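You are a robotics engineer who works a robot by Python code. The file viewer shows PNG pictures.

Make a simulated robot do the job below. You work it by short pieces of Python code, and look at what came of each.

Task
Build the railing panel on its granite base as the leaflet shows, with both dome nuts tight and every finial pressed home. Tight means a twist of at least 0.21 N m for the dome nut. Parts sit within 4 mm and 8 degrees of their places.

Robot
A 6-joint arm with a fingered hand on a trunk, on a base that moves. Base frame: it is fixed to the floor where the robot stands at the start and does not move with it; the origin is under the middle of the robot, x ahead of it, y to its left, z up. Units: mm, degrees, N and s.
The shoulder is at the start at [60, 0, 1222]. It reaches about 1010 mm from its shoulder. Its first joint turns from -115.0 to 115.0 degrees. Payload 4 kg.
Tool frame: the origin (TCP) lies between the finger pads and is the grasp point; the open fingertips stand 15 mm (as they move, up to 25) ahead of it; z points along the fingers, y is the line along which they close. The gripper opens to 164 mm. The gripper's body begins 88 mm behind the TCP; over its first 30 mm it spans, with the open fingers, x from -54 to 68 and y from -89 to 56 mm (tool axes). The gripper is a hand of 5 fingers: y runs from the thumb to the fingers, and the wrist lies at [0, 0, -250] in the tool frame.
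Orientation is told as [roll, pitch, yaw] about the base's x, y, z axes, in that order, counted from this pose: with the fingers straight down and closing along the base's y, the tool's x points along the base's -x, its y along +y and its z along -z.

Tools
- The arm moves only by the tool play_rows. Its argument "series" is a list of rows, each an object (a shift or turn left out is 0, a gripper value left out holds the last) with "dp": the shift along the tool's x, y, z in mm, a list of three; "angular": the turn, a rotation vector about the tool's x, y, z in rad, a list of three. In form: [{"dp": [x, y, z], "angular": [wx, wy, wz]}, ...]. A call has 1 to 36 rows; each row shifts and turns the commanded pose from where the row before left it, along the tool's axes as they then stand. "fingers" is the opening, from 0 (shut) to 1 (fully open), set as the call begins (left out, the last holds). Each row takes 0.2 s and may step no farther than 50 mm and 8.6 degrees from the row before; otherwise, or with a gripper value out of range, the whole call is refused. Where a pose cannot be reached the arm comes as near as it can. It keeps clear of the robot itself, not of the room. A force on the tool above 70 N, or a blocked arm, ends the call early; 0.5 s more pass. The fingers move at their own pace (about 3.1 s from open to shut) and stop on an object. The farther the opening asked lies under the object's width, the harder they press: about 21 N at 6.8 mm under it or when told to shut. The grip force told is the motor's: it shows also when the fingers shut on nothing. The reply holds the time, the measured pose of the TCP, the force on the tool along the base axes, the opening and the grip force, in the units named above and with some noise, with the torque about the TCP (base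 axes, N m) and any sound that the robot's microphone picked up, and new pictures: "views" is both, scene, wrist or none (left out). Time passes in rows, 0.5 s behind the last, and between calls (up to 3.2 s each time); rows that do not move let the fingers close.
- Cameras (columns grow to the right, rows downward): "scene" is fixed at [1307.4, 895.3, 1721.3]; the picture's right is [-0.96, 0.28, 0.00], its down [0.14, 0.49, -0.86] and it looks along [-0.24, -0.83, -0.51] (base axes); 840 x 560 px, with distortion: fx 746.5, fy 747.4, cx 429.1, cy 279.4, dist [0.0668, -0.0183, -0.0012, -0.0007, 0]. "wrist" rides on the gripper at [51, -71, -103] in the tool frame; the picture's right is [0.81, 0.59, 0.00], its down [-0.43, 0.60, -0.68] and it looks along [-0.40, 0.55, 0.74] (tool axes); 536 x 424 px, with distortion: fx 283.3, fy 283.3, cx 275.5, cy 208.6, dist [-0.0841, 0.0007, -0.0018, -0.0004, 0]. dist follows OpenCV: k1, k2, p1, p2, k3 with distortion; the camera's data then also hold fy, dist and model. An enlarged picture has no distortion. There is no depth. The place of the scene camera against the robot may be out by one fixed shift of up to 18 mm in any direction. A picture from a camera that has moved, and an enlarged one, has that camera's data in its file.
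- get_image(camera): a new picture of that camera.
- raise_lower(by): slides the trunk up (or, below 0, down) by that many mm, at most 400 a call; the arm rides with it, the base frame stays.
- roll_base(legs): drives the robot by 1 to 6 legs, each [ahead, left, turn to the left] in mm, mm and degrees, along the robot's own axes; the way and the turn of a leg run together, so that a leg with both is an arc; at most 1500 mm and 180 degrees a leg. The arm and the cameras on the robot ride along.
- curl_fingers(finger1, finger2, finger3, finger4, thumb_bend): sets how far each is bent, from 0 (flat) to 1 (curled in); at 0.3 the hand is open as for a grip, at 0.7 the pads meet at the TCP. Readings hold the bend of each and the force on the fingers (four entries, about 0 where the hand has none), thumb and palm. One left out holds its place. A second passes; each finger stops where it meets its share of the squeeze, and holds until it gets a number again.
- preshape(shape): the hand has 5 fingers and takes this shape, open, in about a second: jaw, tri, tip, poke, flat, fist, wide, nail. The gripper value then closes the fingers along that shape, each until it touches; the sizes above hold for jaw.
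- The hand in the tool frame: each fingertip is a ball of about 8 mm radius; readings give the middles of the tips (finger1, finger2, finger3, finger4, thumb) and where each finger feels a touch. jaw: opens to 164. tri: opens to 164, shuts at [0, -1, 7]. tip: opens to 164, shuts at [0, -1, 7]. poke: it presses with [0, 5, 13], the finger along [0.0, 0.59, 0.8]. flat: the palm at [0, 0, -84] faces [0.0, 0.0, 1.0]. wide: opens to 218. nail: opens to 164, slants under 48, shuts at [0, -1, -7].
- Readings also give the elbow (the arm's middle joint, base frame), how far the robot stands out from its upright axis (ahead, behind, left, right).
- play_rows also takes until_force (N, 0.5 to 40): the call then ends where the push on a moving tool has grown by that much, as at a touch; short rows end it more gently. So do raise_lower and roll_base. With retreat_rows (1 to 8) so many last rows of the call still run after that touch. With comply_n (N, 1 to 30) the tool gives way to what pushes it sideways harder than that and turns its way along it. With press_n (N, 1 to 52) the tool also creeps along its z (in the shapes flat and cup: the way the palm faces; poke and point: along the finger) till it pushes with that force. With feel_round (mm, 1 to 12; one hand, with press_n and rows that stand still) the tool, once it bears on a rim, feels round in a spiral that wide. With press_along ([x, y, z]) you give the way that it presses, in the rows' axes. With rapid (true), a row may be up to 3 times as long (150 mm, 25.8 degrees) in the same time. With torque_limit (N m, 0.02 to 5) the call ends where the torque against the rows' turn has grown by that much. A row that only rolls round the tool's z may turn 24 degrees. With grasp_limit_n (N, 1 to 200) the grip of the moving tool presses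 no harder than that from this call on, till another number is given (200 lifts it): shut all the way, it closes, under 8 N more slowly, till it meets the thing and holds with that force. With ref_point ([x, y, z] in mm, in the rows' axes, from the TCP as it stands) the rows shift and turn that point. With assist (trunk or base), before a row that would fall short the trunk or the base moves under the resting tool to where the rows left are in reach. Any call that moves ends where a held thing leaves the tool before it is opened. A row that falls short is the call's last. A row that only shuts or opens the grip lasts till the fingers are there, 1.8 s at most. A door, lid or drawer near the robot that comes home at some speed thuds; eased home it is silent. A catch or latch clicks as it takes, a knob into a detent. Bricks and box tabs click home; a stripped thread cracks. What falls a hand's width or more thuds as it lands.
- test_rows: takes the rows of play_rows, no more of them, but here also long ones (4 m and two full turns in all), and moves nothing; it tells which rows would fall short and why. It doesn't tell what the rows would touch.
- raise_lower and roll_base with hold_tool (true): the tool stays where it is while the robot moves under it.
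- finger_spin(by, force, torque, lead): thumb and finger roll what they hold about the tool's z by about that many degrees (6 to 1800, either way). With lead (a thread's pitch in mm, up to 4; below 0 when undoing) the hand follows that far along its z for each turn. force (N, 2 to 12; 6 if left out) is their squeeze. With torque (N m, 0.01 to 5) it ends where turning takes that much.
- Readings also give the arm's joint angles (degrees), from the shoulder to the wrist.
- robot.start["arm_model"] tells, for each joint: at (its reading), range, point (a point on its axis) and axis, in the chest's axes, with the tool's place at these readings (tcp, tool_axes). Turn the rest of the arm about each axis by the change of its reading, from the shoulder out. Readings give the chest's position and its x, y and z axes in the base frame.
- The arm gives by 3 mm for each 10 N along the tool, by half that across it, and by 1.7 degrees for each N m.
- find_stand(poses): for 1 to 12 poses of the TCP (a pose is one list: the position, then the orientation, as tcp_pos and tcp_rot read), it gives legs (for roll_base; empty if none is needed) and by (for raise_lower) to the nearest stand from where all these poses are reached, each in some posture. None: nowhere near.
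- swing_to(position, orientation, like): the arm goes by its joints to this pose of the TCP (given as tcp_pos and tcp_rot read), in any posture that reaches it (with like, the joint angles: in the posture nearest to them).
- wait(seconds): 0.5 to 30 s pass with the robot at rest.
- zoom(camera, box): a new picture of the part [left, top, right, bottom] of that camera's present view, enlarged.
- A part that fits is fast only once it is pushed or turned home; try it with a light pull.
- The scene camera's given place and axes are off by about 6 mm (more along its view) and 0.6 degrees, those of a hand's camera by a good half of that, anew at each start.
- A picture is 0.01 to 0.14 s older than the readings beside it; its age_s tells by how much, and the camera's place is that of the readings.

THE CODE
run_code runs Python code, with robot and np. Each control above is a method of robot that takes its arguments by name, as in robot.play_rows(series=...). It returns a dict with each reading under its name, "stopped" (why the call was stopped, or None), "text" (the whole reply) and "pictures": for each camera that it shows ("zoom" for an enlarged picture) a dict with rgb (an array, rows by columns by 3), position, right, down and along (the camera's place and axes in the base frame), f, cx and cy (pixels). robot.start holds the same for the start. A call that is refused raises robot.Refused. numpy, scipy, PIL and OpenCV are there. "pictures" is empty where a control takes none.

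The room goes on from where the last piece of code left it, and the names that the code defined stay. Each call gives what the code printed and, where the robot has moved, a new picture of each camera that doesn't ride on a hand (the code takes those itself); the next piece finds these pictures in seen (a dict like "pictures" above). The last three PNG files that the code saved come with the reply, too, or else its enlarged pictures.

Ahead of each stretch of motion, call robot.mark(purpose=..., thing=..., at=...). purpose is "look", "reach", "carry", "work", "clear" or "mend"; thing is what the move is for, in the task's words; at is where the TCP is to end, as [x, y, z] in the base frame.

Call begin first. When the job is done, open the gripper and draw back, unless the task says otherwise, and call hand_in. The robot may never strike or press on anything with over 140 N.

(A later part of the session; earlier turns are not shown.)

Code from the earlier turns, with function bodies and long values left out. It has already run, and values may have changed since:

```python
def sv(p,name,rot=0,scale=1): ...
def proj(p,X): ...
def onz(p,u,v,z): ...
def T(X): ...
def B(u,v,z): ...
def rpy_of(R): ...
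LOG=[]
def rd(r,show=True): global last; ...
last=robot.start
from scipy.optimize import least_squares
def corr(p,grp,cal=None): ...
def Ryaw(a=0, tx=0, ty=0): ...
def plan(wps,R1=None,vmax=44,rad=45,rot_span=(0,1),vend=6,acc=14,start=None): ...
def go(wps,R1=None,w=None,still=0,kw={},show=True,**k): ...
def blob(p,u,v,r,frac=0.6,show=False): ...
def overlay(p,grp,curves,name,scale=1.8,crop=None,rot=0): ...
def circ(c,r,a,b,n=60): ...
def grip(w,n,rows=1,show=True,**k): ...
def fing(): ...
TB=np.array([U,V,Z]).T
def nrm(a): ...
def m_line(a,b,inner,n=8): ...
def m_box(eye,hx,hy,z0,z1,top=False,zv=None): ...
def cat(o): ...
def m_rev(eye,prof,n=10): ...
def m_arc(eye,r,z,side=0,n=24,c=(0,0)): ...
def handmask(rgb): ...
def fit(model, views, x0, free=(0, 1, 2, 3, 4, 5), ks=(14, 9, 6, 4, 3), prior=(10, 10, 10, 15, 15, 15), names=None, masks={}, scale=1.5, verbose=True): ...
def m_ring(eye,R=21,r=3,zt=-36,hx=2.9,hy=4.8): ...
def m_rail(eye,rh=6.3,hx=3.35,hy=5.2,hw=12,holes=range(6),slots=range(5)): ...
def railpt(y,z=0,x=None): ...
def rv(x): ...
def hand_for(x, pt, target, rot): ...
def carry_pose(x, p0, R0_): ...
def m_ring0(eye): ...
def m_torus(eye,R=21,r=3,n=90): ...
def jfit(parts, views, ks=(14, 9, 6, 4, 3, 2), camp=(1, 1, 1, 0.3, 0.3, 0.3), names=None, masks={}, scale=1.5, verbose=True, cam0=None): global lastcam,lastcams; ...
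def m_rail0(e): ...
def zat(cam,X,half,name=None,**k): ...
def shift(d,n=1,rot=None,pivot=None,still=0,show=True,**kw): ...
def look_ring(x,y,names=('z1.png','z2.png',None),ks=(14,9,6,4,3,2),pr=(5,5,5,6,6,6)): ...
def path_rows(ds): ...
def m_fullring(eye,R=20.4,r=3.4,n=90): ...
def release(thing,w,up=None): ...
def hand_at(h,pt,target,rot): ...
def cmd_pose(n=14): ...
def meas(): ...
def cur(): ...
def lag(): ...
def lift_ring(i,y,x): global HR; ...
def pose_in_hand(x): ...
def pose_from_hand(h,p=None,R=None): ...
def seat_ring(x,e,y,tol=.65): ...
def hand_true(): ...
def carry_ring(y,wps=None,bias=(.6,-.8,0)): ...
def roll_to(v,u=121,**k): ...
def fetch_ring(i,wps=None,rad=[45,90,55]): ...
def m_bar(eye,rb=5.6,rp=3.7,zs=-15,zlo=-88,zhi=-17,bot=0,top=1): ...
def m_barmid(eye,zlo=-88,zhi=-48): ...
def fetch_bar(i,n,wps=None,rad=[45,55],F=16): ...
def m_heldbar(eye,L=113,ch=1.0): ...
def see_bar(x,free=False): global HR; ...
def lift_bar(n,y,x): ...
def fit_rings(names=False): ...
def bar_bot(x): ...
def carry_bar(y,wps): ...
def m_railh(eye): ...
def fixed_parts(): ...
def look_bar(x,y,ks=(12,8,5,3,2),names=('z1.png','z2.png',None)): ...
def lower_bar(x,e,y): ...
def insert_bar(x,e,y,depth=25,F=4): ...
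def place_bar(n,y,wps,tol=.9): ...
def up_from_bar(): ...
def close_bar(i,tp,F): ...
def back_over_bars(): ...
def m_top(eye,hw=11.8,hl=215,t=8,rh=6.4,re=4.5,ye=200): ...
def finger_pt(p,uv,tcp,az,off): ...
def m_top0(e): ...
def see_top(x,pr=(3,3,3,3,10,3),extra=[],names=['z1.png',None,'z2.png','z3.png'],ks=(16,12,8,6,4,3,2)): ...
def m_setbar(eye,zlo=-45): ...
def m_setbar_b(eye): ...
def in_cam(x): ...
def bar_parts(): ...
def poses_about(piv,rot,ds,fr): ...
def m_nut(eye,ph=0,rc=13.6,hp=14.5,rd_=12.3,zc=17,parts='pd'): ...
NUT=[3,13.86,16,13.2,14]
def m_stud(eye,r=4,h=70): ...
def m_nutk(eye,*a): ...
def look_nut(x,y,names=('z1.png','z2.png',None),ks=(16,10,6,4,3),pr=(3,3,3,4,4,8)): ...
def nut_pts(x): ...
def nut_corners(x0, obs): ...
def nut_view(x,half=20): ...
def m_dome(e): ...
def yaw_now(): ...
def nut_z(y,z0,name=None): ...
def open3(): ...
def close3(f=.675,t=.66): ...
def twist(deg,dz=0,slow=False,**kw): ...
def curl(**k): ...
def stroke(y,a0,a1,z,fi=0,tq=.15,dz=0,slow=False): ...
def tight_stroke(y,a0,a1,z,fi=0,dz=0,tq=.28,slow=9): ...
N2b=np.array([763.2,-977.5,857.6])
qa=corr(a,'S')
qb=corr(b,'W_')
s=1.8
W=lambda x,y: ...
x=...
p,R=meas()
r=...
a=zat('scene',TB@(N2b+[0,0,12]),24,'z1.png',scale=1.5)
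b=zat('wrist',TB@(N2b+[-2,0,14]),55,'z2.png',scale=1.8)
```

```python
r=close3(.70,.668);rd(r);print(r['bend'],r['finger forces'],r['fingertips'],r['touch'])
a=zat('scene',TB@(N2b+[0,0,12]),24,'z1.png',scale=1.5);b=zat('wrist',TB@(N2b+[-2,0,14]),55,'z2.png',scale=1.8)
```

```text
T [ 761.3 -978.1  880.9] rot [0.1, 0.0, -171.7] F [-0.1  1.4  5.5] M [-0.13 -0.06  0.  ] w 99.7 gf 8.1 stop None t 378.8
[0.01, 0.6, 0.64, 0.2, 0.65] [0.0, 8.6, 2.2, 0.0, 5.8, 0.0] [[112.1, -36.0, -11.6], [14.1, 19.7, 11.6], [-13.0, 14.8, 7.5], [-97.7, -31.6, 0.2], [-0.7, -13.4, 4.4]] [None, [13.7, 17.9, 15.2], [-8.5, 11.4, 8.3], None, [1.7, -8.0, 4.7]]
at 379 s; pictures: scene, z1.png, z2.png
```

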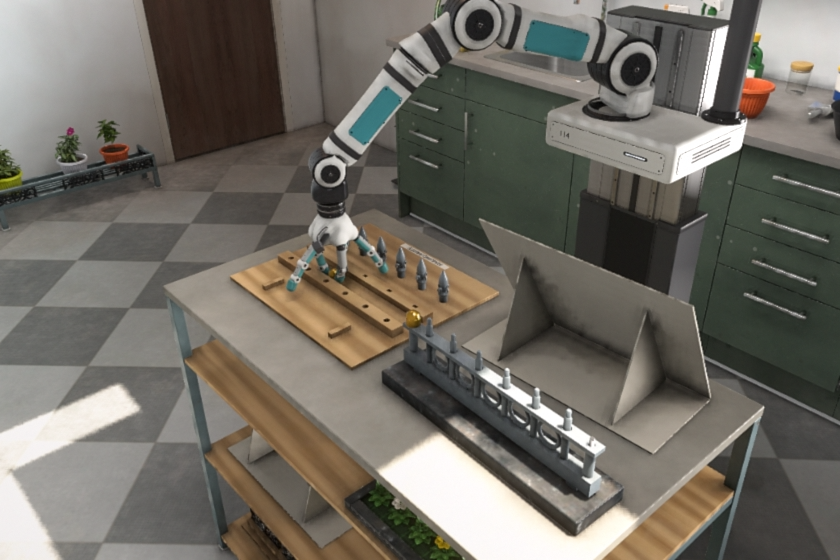

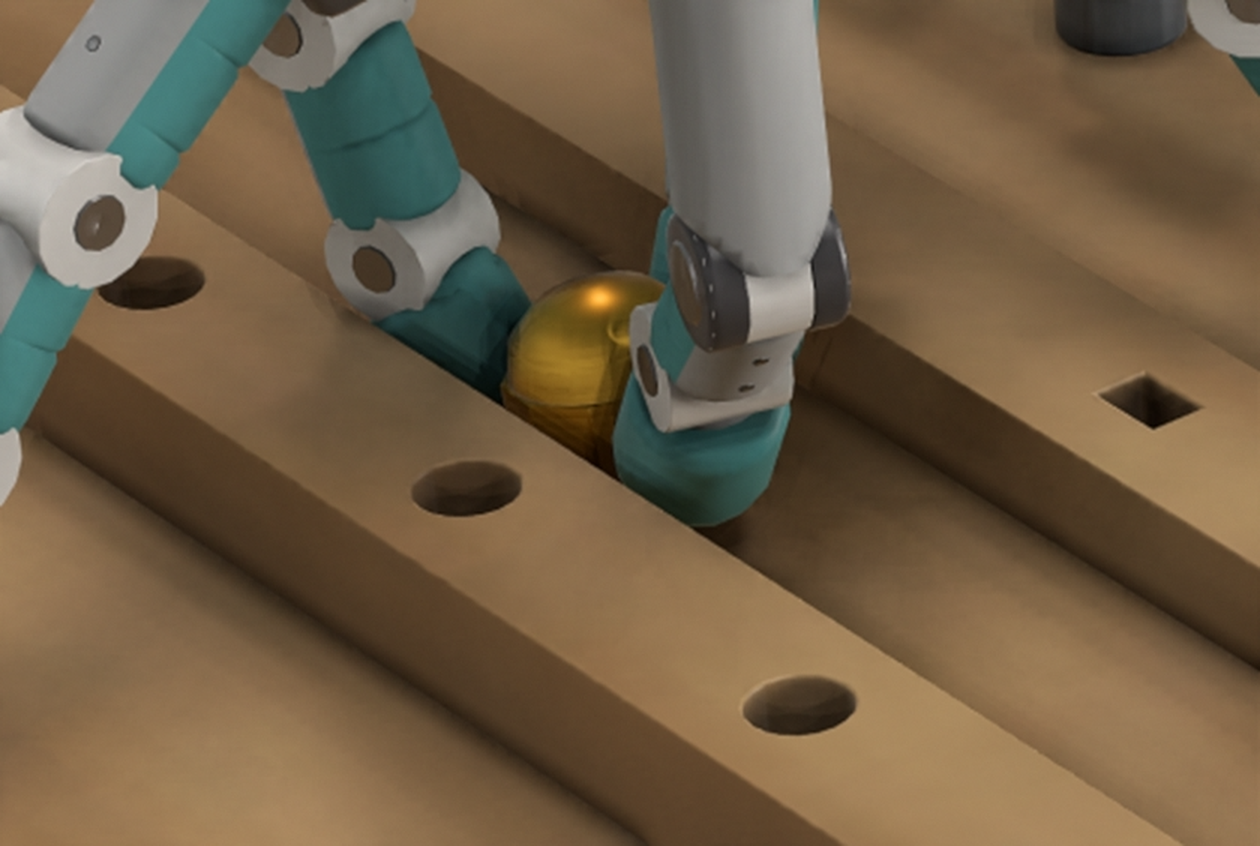

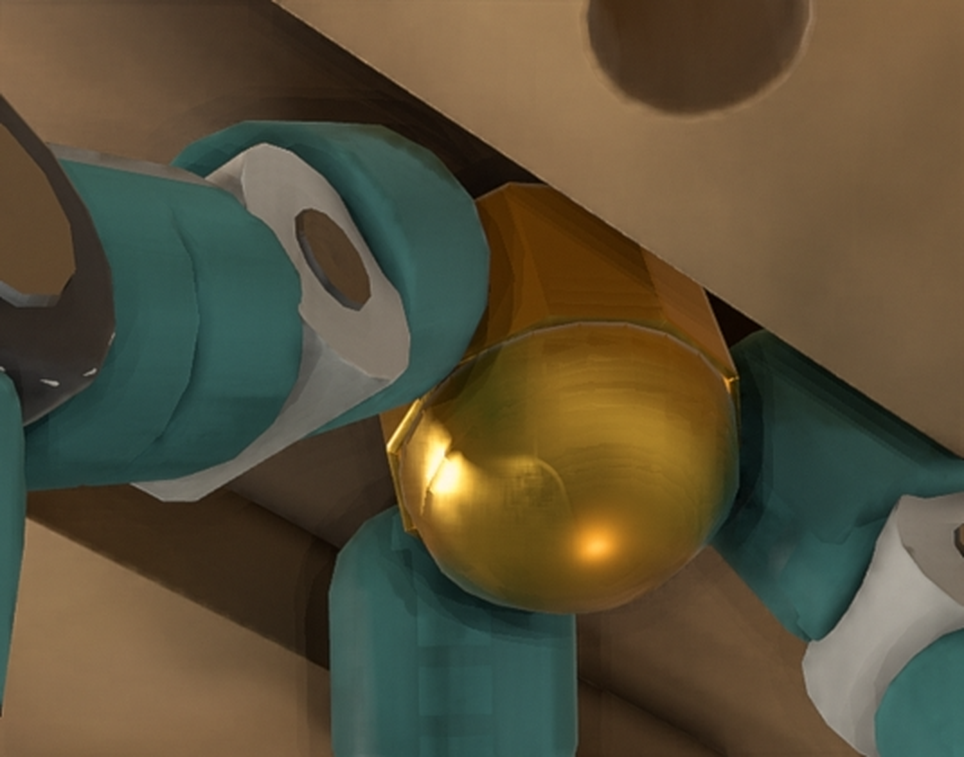

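```python
qa=corr(a,'S');qb=corr(b,'W_')
b2=zat('wrist',TB@(N2b+[-3,-3,12]),36,'z2.png',scale=2);qb2=corr(b2,'W_')
a2=zat('scene',TB@(N2b+[-3,-3,16]),12,'z1.png',scale=1.5)
x=nut_corners(np.r_[N2b+[-2,-2,2],10,0,7-NUT[0]],[(qb,1,W(388,452)),(qb,1,W(665,327)),(qb,1,W(737,378)),(qb,1,W(406,530)),(qb,1,W(540,321)),(qb,0,W(510,183))])
print(x.round(1))
```

```text
[np.int64(13), np.int64(10), np.int64(19), np.int64(14), np.int64(11), np.int64(1)] [-1.   0.9 -1.5 -1.4  0.   0.6  0.4 -0.5  2.8  0.1  0.2 -0.1]
[ 760.9 -983.1  858.3   10.    -0.7    7.5]
at 379 s; pictures: z2.png, z1.png
```

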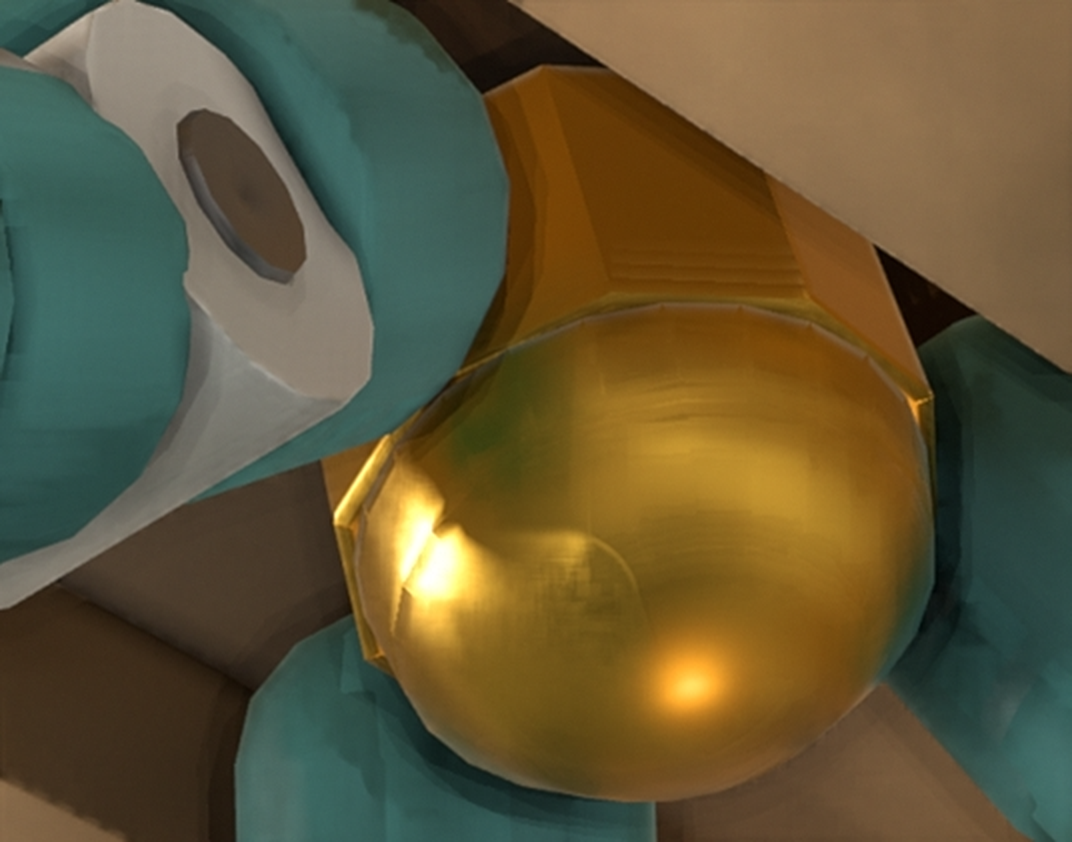

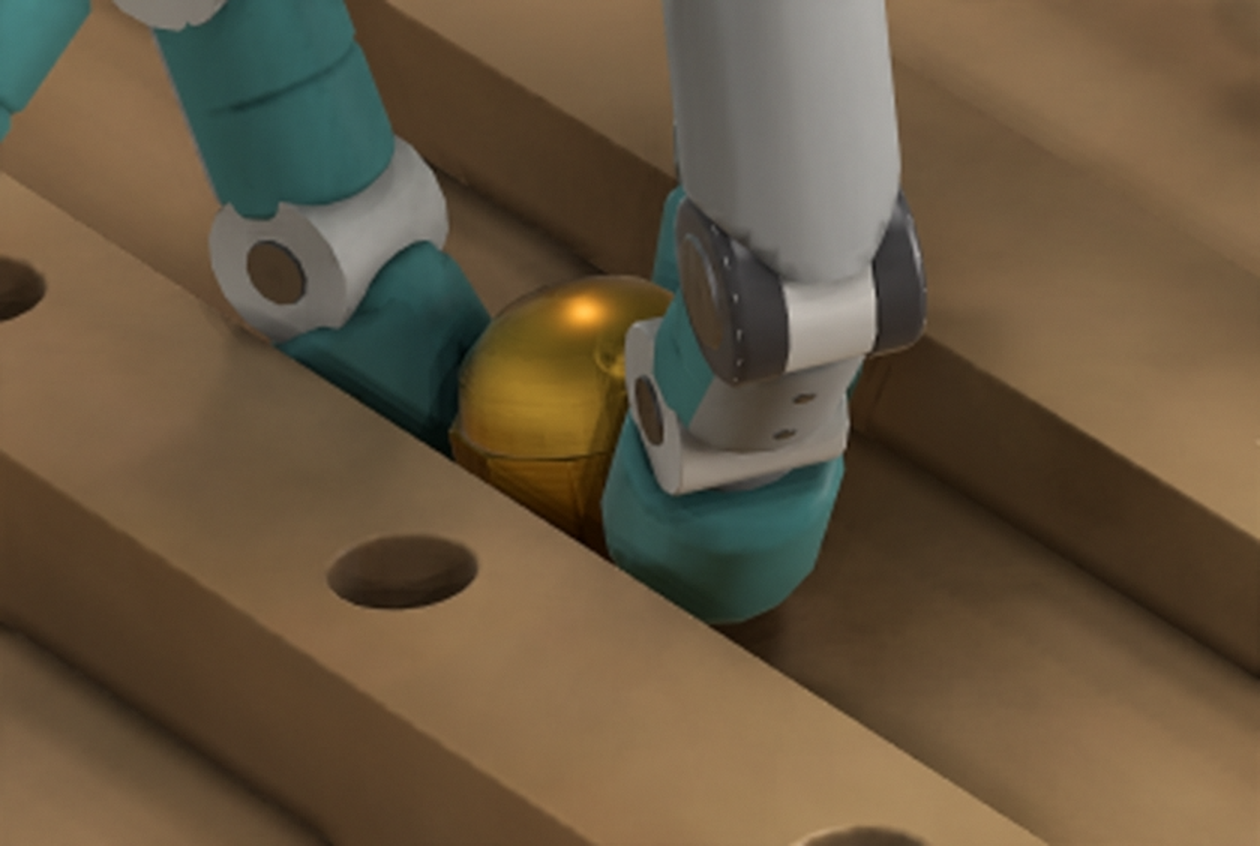

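```python
robot.mark(purpose='carry',thing='second dome nut',at=list(map(float,TB@railpt(200,80))))
r=go([(759.6,-978.4,908)],acc=4,vend=8)
print(r['bend'],r['finger forces'],r['fingertips'],r['touch'])
P=np.array(r['tcp_pos'])+[0,0,-10]
a=zat('scene',P,14,'z1.png',scale=1.5);b=zat('wrist',P,44,'z2.png',scale=2)
```

```text
T [ 759.2 -977.9  908.2] rot [-0.1, -0.1, -171.7] F [-0.2 -0.1 -0.4] M [-0.04 -0.03  0.02] w 99.2 gf 4.2 stop None t 380.1
[0.01, 0.61, 0.64, 0.2, 0.66] [0.0, 3.5, 1.7, 0.0, 3.7, 0.0] [[112.1, -36.0, -11.6], [12.0, 17.9, 11.9], [-12.9, 11.9, 8.9], [-97.7, -31.6, 0.2], [-0.2, -18.4, 8.5]] [None, [10.2, 12.0, 11.6], [-7.0, 8.8, 9.1], None, [3.2, -12.9, 9.1]]
at 380 s; pictures: scene, z1.png, z2.png
```

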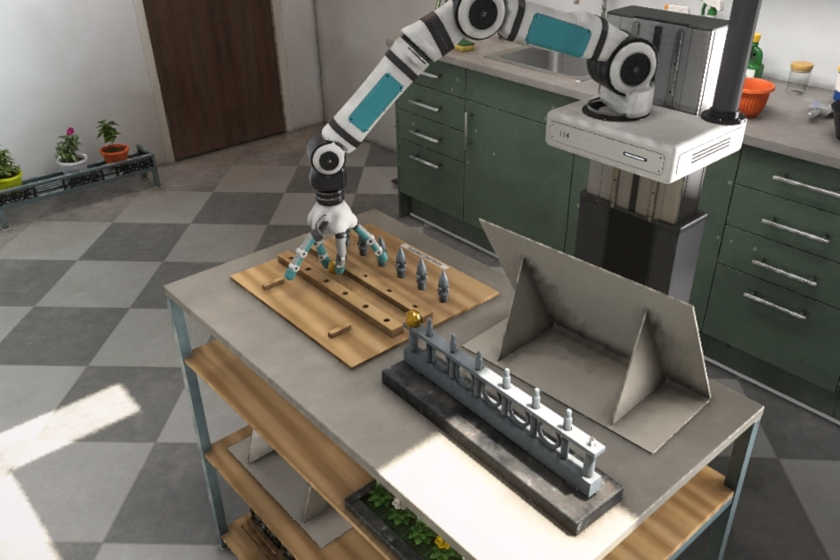

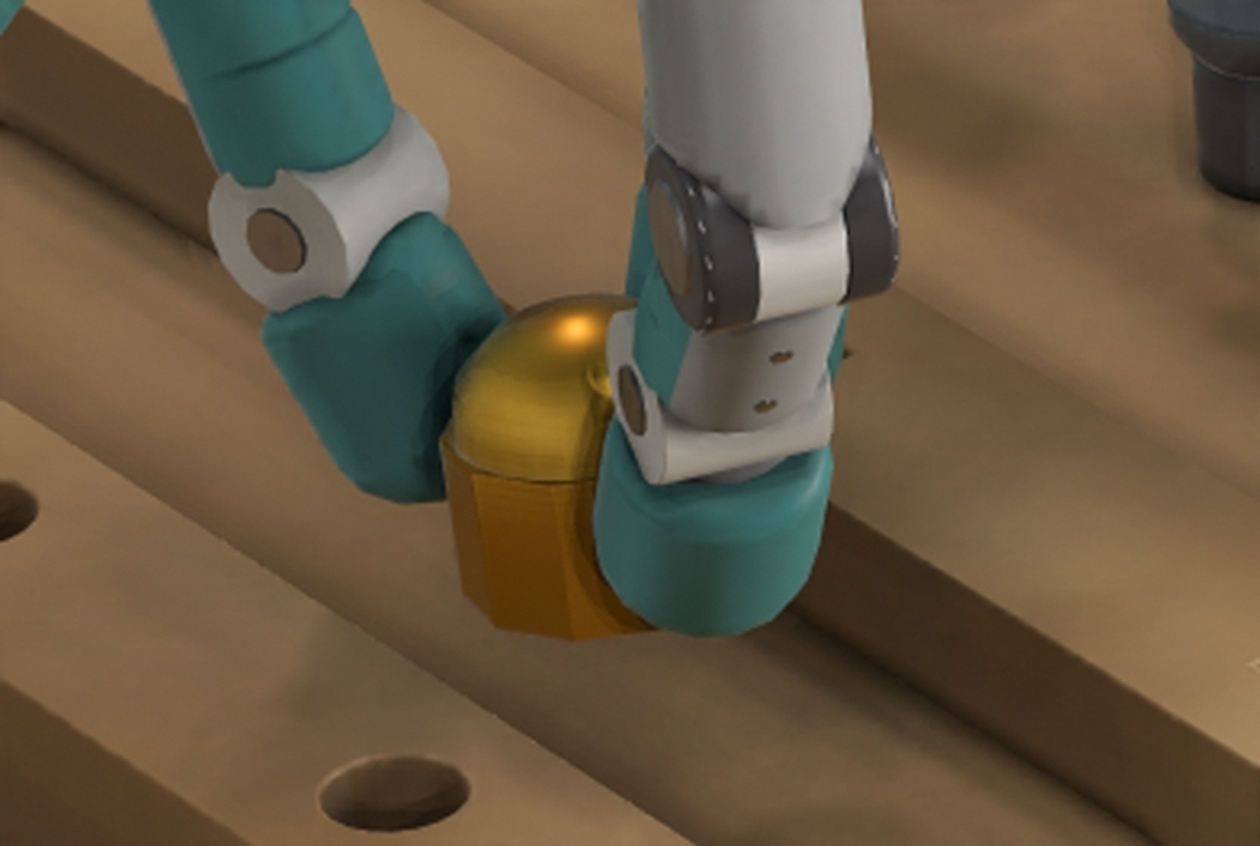

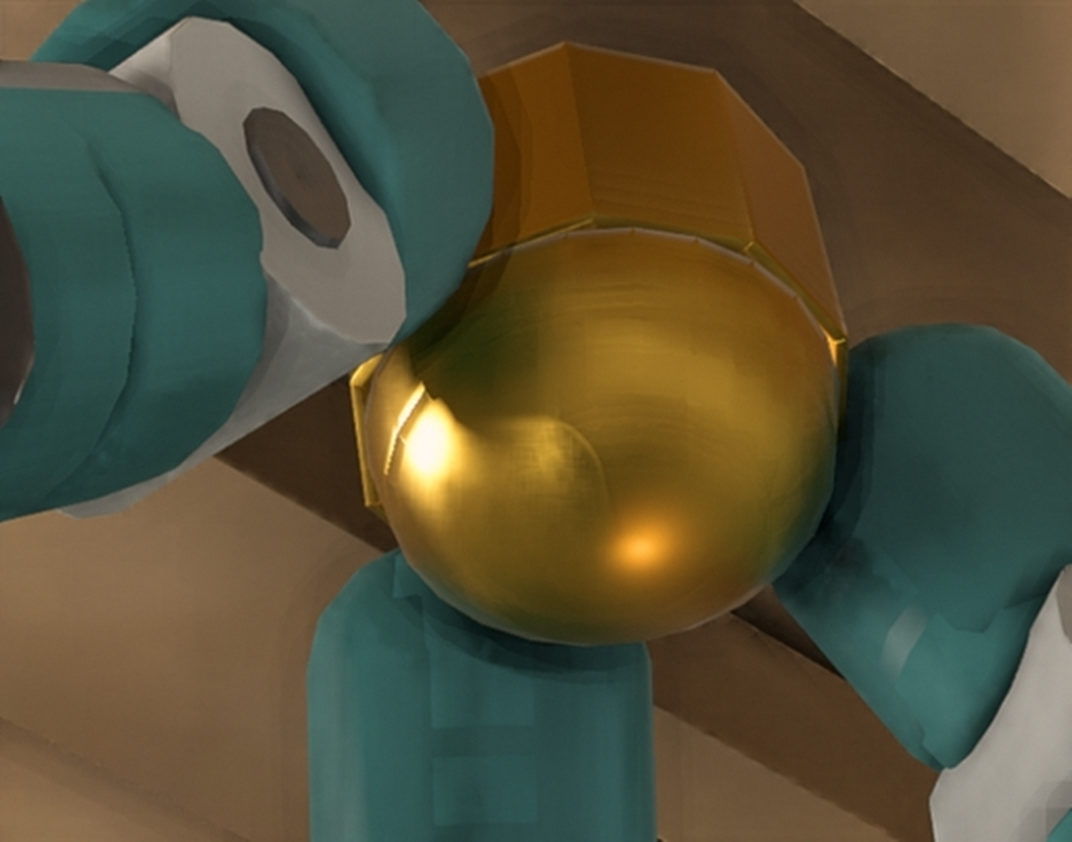

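```python
qa=corr(a,'S');qb=corr(b,'W_')
W=lambda x,y,s=2:(np.array([x,y])+.5)/s-.5
ob=[(qb,1,W(592,221)),(qb,1,W(752,243)),(qb,1,W(846,339)),(qb,1,W(351,377)),(qb,1,W(366,505)),(qb,0,W(565,42)),(qb,0,W(717,70)),(qb,0,W(802,165))]
x0=np.r_[T(last['tcp_pos'])+[0,0,-23],6,0,3]
xw=nut_corners(x0,ob);print(xw.round(1))
oa=[(qa,0,W(461,591,1.5)),(qa,0,W(494,626,1.5)),(qa,0,W(572,640,1.5)),(qa,1,W(440,439,1.5)),(qa,1,W(472,472,1.5)),(qa,1,W(548,485,1.5))]
xs=nut_corners(xw,oa);print(xs.round(1))
xb=nut_corners(xw,ob+oa);print(xb.round(1))
hN=pose_in_hand(xw);print(hN[0].round(1),hN[1][:,2].round(3))
print(railpt(200,56.1),railpt(200,69.3))
for l in LOG:
    if 'robot x, y, heading' in l:
        k=tuple(np.round(T(list(l['robot x, y, heading'][:2])+[0])[:2]/5)*5)
        if k!=globals().get('_k'): print(l['time_s'],k,T(l['tcp_pos']).round());_k=k
```

```text
[np.int64(11), np.int64(10), np.int64(19), np.int64(12), np.int64(14), np.int64(1), np.int64(0), np.int64(9)] [ -0.7  -0.6  -0.2   1.8  -0.    1.5  41.4 -50.3   0.3   0.6  -0.2   0.1
  -1.4  -0.3   0.6  -0.5]
[ 762.3 -978.5  883.8    6.    -1.1    1.7]
[np.int64(9), np.int64(0), np.int64(1), np.int64(19), np.int64(10), np.int64(11)] [ 0.6  0.4 -0.1 -0.1 -0.4 -0.4 -0.3 -0.3 -0.3  0.1  0.9  0.3]
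[ 762.1 -978.3  883.2    5.2    0.3    0.5]
[np.int64(11), np.int64(10), np.int64(19), np.int64(13), np.int64(14), np.int64(1), np.int64(0), np.int64(9), np.int64(9), np.int64(0), np.int64(1), np.int64(19), np.int64(10), np.int64(11)] [ 0.6 -3.9  0.1 -0.5 -0.8 -0.   0.7  1.7  0.5 -3.   1.4 -0.3 -0.8  0.1
  0.2  0.5  0.3  0.9  0.1 -0.2  0.1 -0.7  0.1 -0.4  0.6 -0.5  2.1 -0.5]
[ 761.7 -979.   882.6    5.4   -0.4    1.1]
[ 3.2 -0.2 24.4] [ 0.01  0.1  -0.99]
[ 864.11 -205.04  970.27] [ 864.11 -205.03  983.47]
1.4 (np.float64(0.0), np.float64(5.0)) [ 327. -404. 1232.]
4.8 (np.float64(70.0), np.float64(-375.0)) [ 502. -657. 1235.]
6.8 (np.float64(120.0), np.float64(-545.0)) [ 586. -769. 1232.]
68.2 (np.float64(115.0), np.float64(-710.0)) [ 860. -571. 1031.]
166.1 (np.float64(125.0), np.float64(-495.0)) [ 828. -512. 1106.]
235.9 (np.float64(120.0), np.float64(-245.0)) [ 826. -638. 1036.]
250.1 (np.float64(125.0), np.float64(-695.0)) [ 855. -859. 1049.]
at 380 s; pictures: none, as the robot has not moved
```

```python
xm=xw.copy();xm[3:5]=[5.7,-.6];hN=pose_in_hand(xm)
tgt=railpt(200,56.1)
pT,RN=hand_at(hN,[0,0,0],[tgt[0],tgt[1]-267,1022],[0,0,xm[5]+171]);print(pT,rpy_of(RN))
wps=[(762,-975,985),(852,-740,1052),tuple(pT)]
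rows,poses=plan(wps,RN,rad=[45,90],rot_span=(.1,.97),acc=8);print(len(rows))
print(robot.test_rows(series=rows[:36])['text'][:400])
```

```text
[ 866.42 -475.54 1046.28] [ 5.51  1.07 -0.65]
27
every row is in reach
fingertips at the last pose, as now bent (base frame): [[874.0, -96.0, 1056.0], [974.0, -41.0, 1037.0], [999.0, -47.0, 1038.0], [1084.0, -93.0, 1041.0], [986.0, -77.0, 1037.0]]
at 380 s; pictures: scene
```

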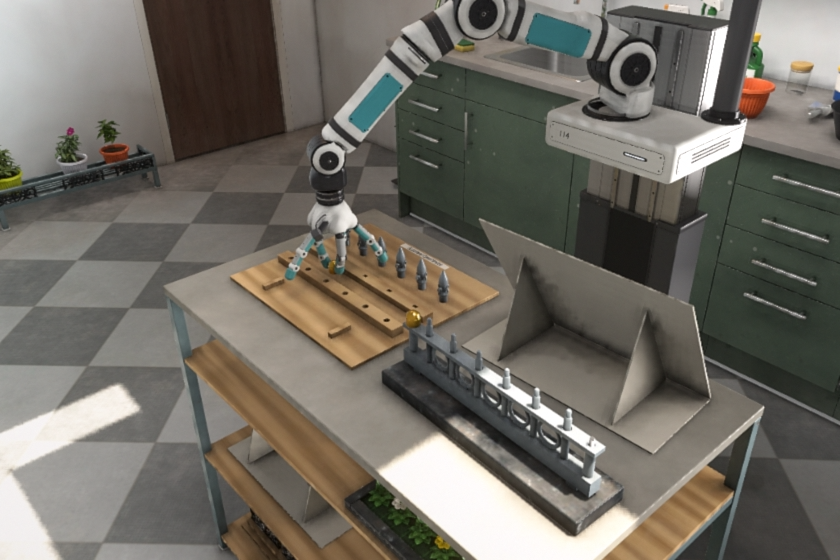

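```python
r=go(wps,RN,rad=[45,90],rot_span=(.1,.97),acc=8)
print(r['bend'],r['finger forces'],r['fingertips'],r['touch'])
ok=not r['stopped'] and min(r['finger forces'][i] for i in(1,4))>2
if ok:
    r=roll_to(-430,124);print(r['bend'],r['finger forces'])
P=np.array(last['tcp_pos'])+[0,0,-10]
a=zat('scene',P+[0,0,-25],44,'z1.png',scale=1.5);b=zat('wrist',P,44,'z2.png',scale=2)
sv(robot.get_image(camera='wrist')['pictures']['wrist'],'w.png',scale=1.6)
```

```text
T [ 867.2 -474.6 1046.8] rot [5.4, 1.2, -0.9] F [ 0.4 -0.4 -1.9] M [ 0.06 -0.02 -0.02] w 99.8 gf 7.3 stop None t 386.4
[0.01, 0.6, 0.64, 0.2, 0.66] [0.0, 5.9, 1.9, 0.1, 6.5, 0.0] [[112.1, -36.0, -11.6], [12.8, 20.0, 13.5], [-13.2, 10.9, 10.6], [-97.7, -31.6, 0.2], [0.6, -14.1, 5.2]] [None, [11.2, 15.5, 12.4], [-8.0, 8.0, 9.6], None, [2.3, -9.0, 6.9]]
T [ 864.4 -206.5 1047.1] rot [5.5, 1.3, -0.1] F [ 0.9 -0.7 -1.3] M [ 0.   -0.02  0.  ] w 99.8 gf 7.4 stop None t 388.8
  base [ 121.8 -431.4] 25.3
[0.01, 0.6, 0.64, 0.2, 0.66] [0.0, 5.8, 2.0, 0.0, 6.5, 0.0]
at 389 s; pictures: scene, z1.png, z2.png, w.png
```

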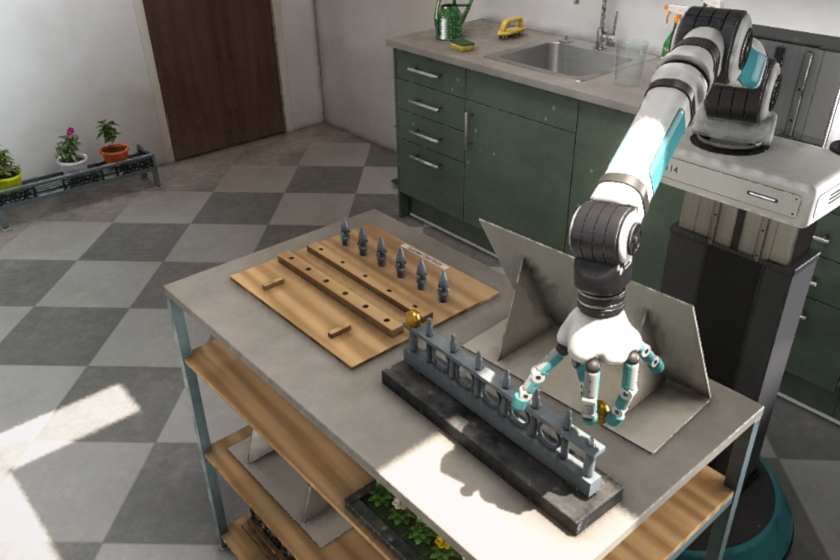

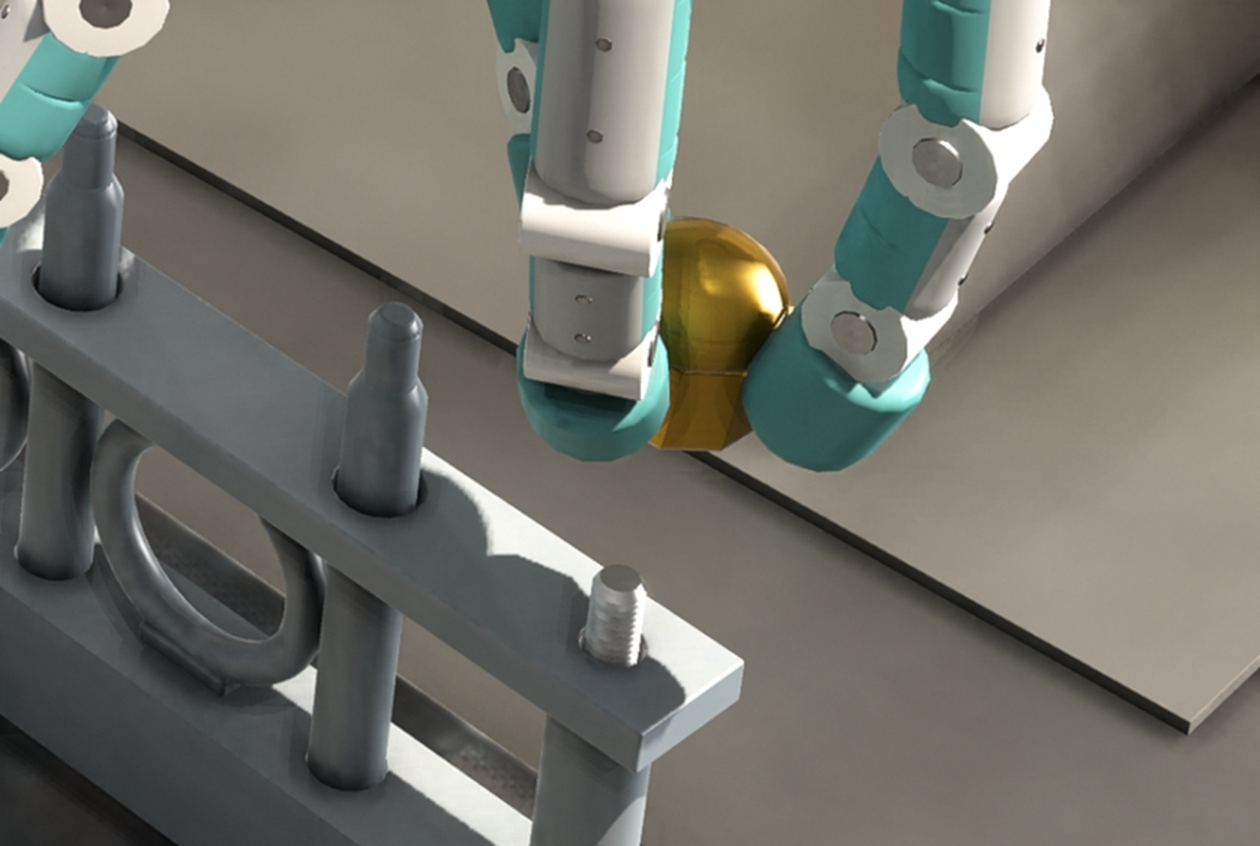

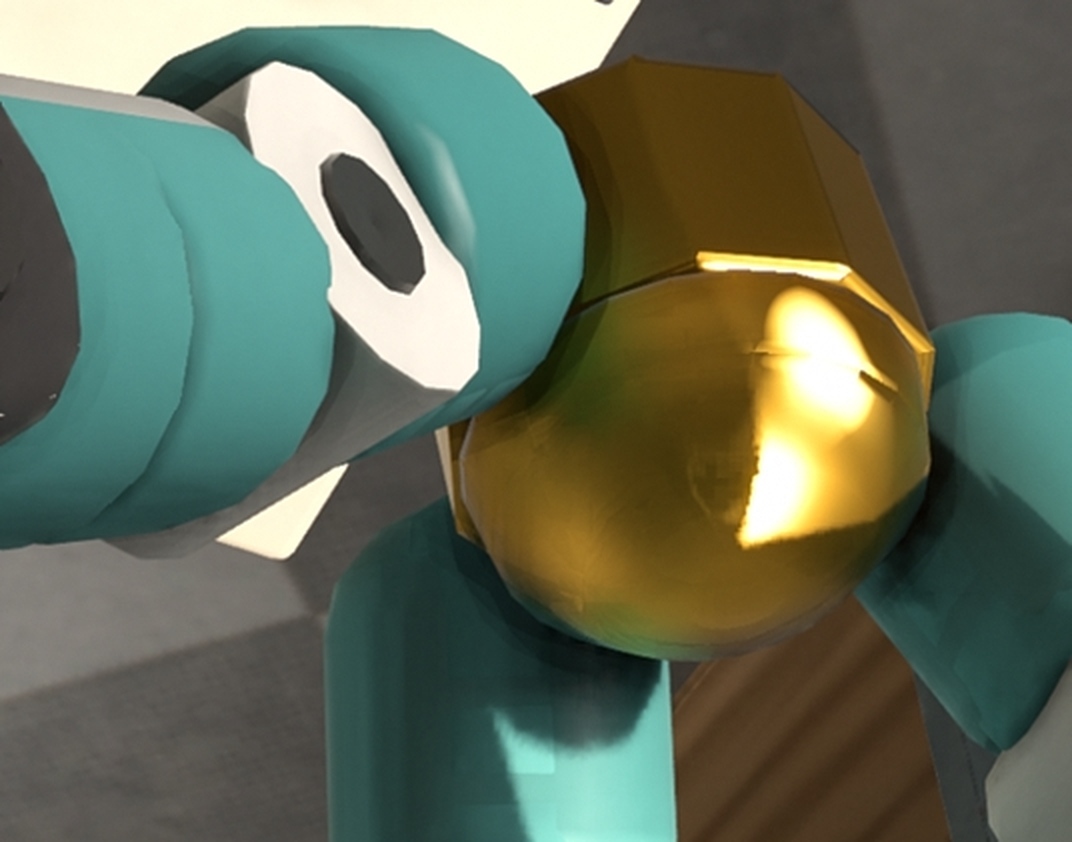

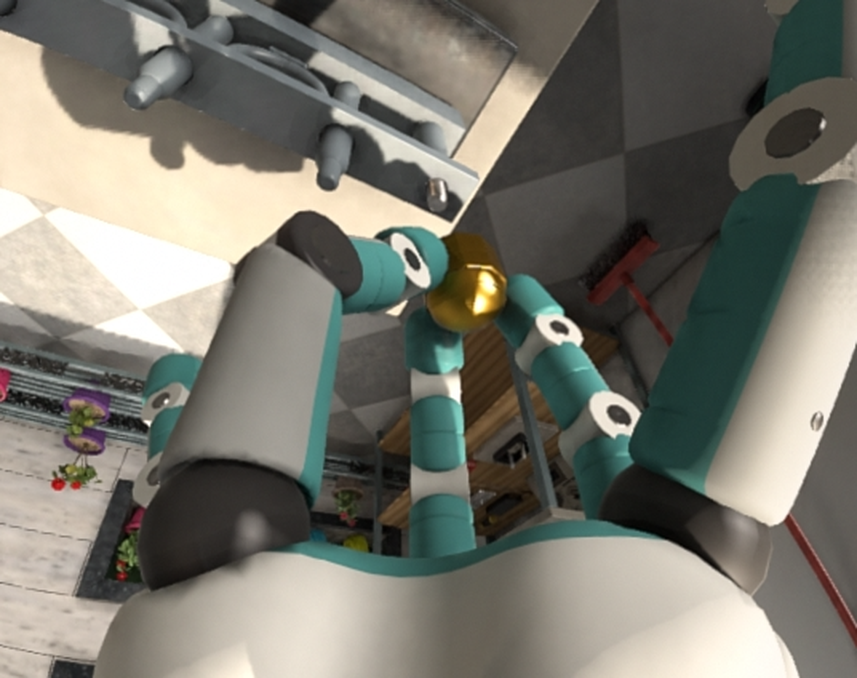

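```python
qa=corr(a,'S');qb=corr(b,'W_')
x0=pose_from_hand(hN);x0[3:5]+=[-6,0];print(x0.round(1))
ob=[(qb,1,W(699,255)),(qb,1,W(848,264)),(qb,1,W(934,349)),(qb,1,W(456,530)),(qb,0,W(634,56)),(qb,0,W(780,72)),(qb,0,W(861,154))]
def fitnut(x0,obs,ids):
    f=lambda x:np.concatenate([proj(q,nut_pts(x)[i])-uv for (q,t,uv),i in zip(obs,ids)])
    s=least_squares(f,x0,loss='soft_l1');print(s.fun.round(1));return s.x
def tilt(x): z_=rv(x[3:6])[:,2];return np.degrees([-z_[1],z_[0]]).round(1)
x0=pose_from_hand(hN)
xw=fitnut(x0,ob,[11,10,19,14,1,0,9]);print(xw.round(1),tilt(xw))
print(proj(qa,nut_pts(xw)).round()*1.5)
a2=zat('scene',P+[0,0,-2],16,'z1.png',scale=1.5)
c=zat('wrist',TB@railpt(185,62),75,'z2.png',scale=2)
```

```text
[ 862.  -203.  1022.8   -5.7   -0.1  173.3]
[-1.4 -0.5  1.3  2.3  0.1 -0.   0.8 -0.2 -0.1 -0.7 -0.3 -0.  -0.3  0.5]
[ 860.5 -201.  1022.8    2.2   12.3  171.4] [-8.1  2. ]
[[754.5 334.5]
 [700.5 306. ]
 [642.  303. ]
 [600.  327. ]
 [592.5 370.5]
 [619.5 414. ]
 [675.  444. ]
 [735.  445.5]
 [777.  420. ]
 [783.  378. ]
 [777.  259.5]
 [723.  231. ]
 [663.  228. ]
 [621.  252. ]
 [613.5 295.5]
 [642.  339. ]
 [697.5 367.5]
 [757.5 370.5]
 [799.5 345. ]
 [807.  303. ]]
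at 389 s; pictures: z1.png, z2.png
```

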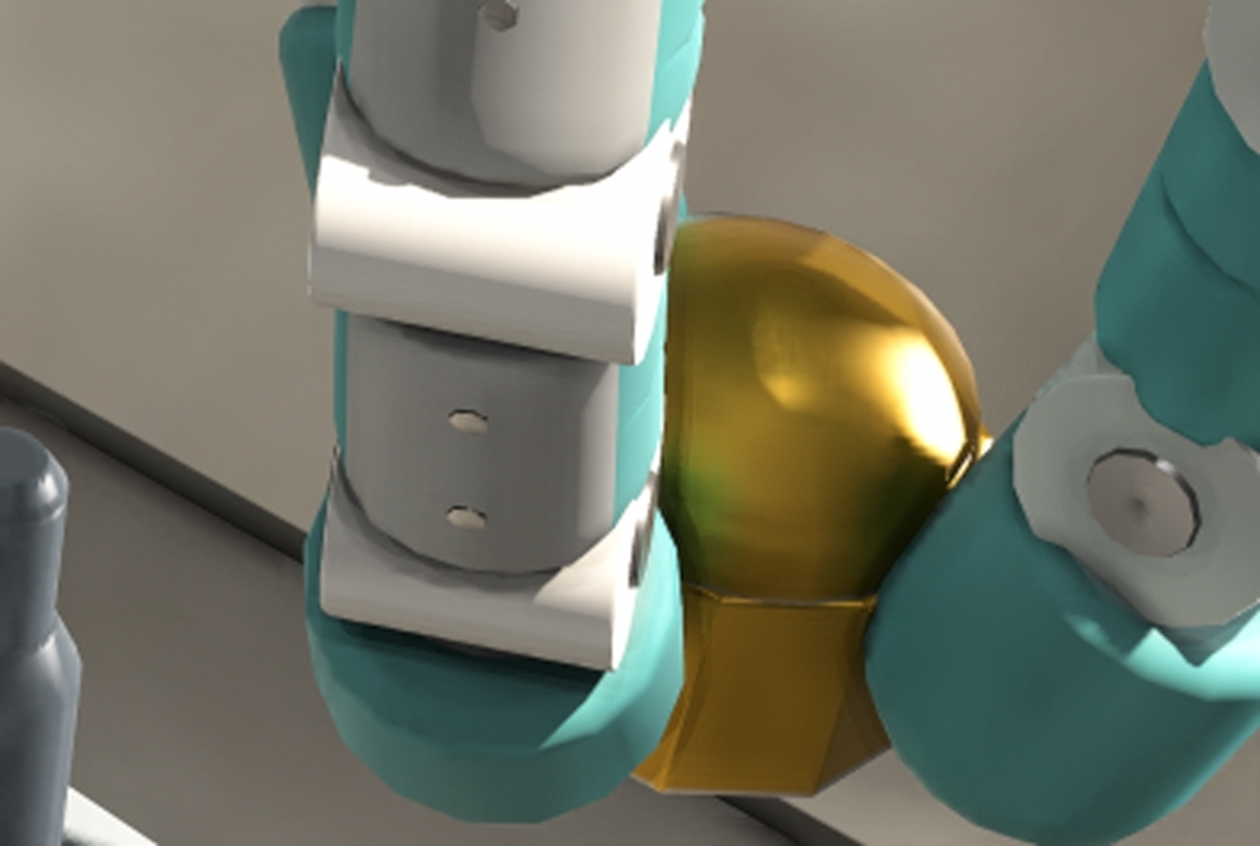

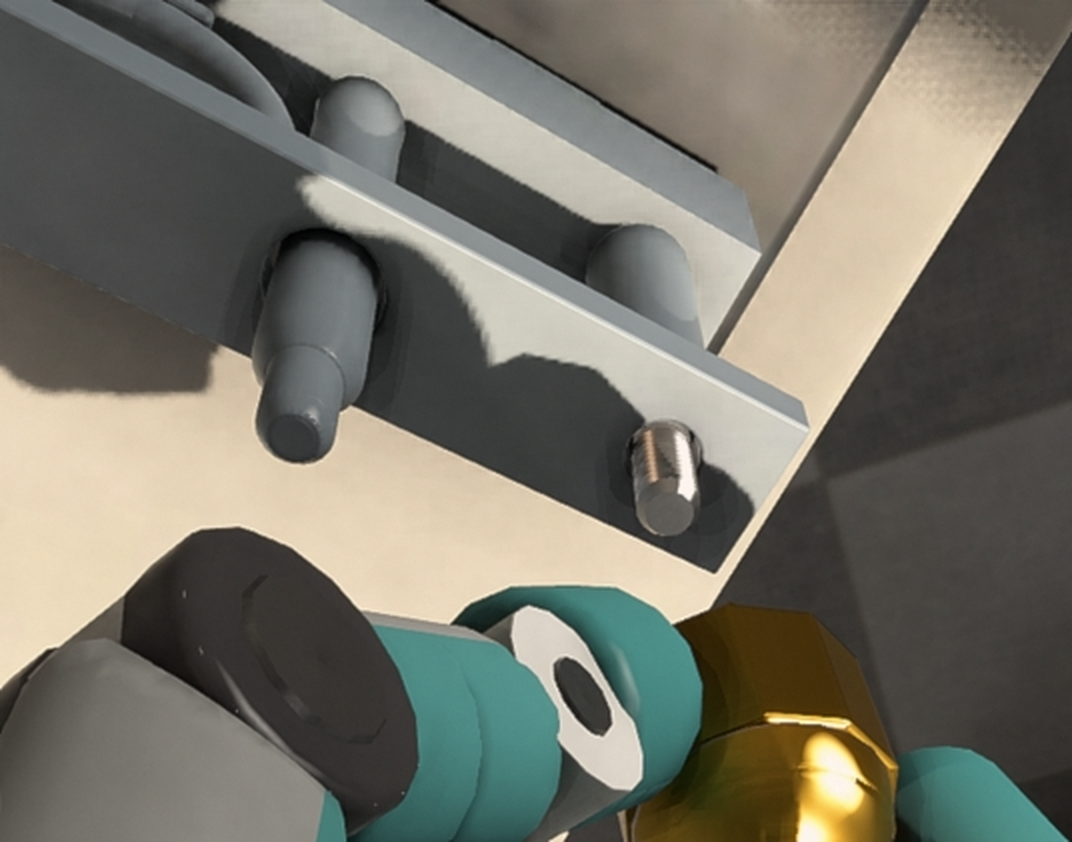

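```python
qa2=corr(a2,'S');qc=corr(c,'W_')
oa=[(qa2,0,W(660,790,1.5)),(qa2,0,W(812,796,1.5)),(qa2,1,W(720,601,1.5)),(qa2,1,W(868,604,1.5)),(qa2,1,W(995,440,1.5))]
print((proj(qa2,nut_pts(xw))[[6,7,16,17,19]]*1.5).round())
xs=fitnut(xw,oa,[6,7,16,17,19]);print(xs.round(1),tilt(xs))
xb=fitnut(xw,ob+oa,[11,10,19,14,1,0,9,6,7,16,17,19]);print(xb.round(1),tilt(xb))
print('stud by wrist',T(onz(qc,*W(665,510),983.5)).round(1),'pin',T(onz(qc,*W(296,437),1004.7)).round(1),railpt(155,90.4).round(1))
print('rail corners',T(onz(qc,*W(808,428),970.4)).round(1),T(onz(qc,*W(716,572),970.4)).round(1))
print('stud by scene',T(onz(qa,*W(619,577,1.5),983.5)).round(1),'pin',T(onz(qa,*W(395,314,1.5),1004.7)).round(1))
print('rail corners',T(onz(qa,*W(744,662,1.5),970.4)).round(1),T(onz(qa,*W(640,738,1.5),970.4)).round(1))
print(last['fingertips'],last['touch'])
```

```text
[[ 697.  778.]
 [ 846.  784.]
 [ 752.  591.]
 [ 903.  597.]
 [1026.  427.]]
[ 1.  -0.4 -0.4  0.4 -1.1 -0.9  1.1  2.  -0.4 -0.2]
[ 865.8 -199.8 1025.8    1.3   12.1  171.1] [-8.   1.5]
[ 0.  -0.8 -0.2  4.7 -6.6  3.1 -8.7 -6.6 -0.5 -3.4 -3.   0.2 -7.7  1.7
  1.7 -5.9  0.6 -0.6  0.1 -0.3  2.6  7.  11.9  6.9]
[ 860.8 -201.9 1022.1    3.    14.4  167.4] [-9.5  3. ]
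stud by wrist [ 862.2 -204.7  983.5] pin [ 860.9 -248.8 1004.7] [ 862.8 -250.  1004.6]
rail corners [ 850.5 -189.4  970.4] [ 873.8 -189.7  970.4]
stud by scene [ 864.3 -205.4  983.5] pin [ 863.6 -250.  1004.7]
rail corners [ 852.7 -189.8  970.4] [ 876.7 -190.3  970.4]
[[112.1, -36.0, -11.6], [12.8, 20.0, 13.5], [-13.2, 10.9, 10.6], [-97.7, -31.6, 0.2], [0.6, -14.1, 5.2]] [None, [10.9, 14.9, 12.1], [-8.4, 7.7, 9.9], None, [1.8, -8.8, 6.8]]
at 389 s; pictures: none, as the robot has not moved
```

```python
STUD=np.array([864.3,-205.3,983.5])
xN=xw.copy();xN[:3]=[862.85,-201.7,1022.8]
p0,R0_=cur()
r=shift(STUD+[0,0,5]-xN[:3],n=4,rot=[8.0,-1.7,0],pivot=xN[:3])
print(r['bend'],r['finger forces'],r['fingertips'],r['touch'])
xN=carry_pose(xN,p0,R0_);print(xN.round(1),tilt(xN))
P=TB@(xN[:3]+[0,0,6])
a=zat('scene',P,22,'z1.png',scale=1.5);b=zat('wrist',P,60,'z2.png',scale=2)
```

```text
T [ 866.8 -215.8 1012.3] rot [13.2, 3.0, 0.1] F [ 0.3  0.4 -0.4] M [-0.01 -0.02  0.03] w 99.8 gf 7.8 stop None t 390.0
[0.01, 0.6, 0.64, 0.2, 0.66] [0.1, 5.9, 1.9, 0.1, 6.5, 0.0] [[112.1, -36.0, -11.6], [12.8, 20.0, 13.5], [-13.2, 10.9, 10.6], [-97.7, -31.6, 0.2], [0.6, -14.1, 5.2]] [None, [10.7, 14.9, 12.4], [-7.5, 7.8, 9.9], None, [1.8, -9.2, 7.4]]
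[ 864.3 -205.3  988.3    0.5    0.2  171.8] [-0.1  0.4]
at 390 s; pictures: scene, z1.png, z2.png
```

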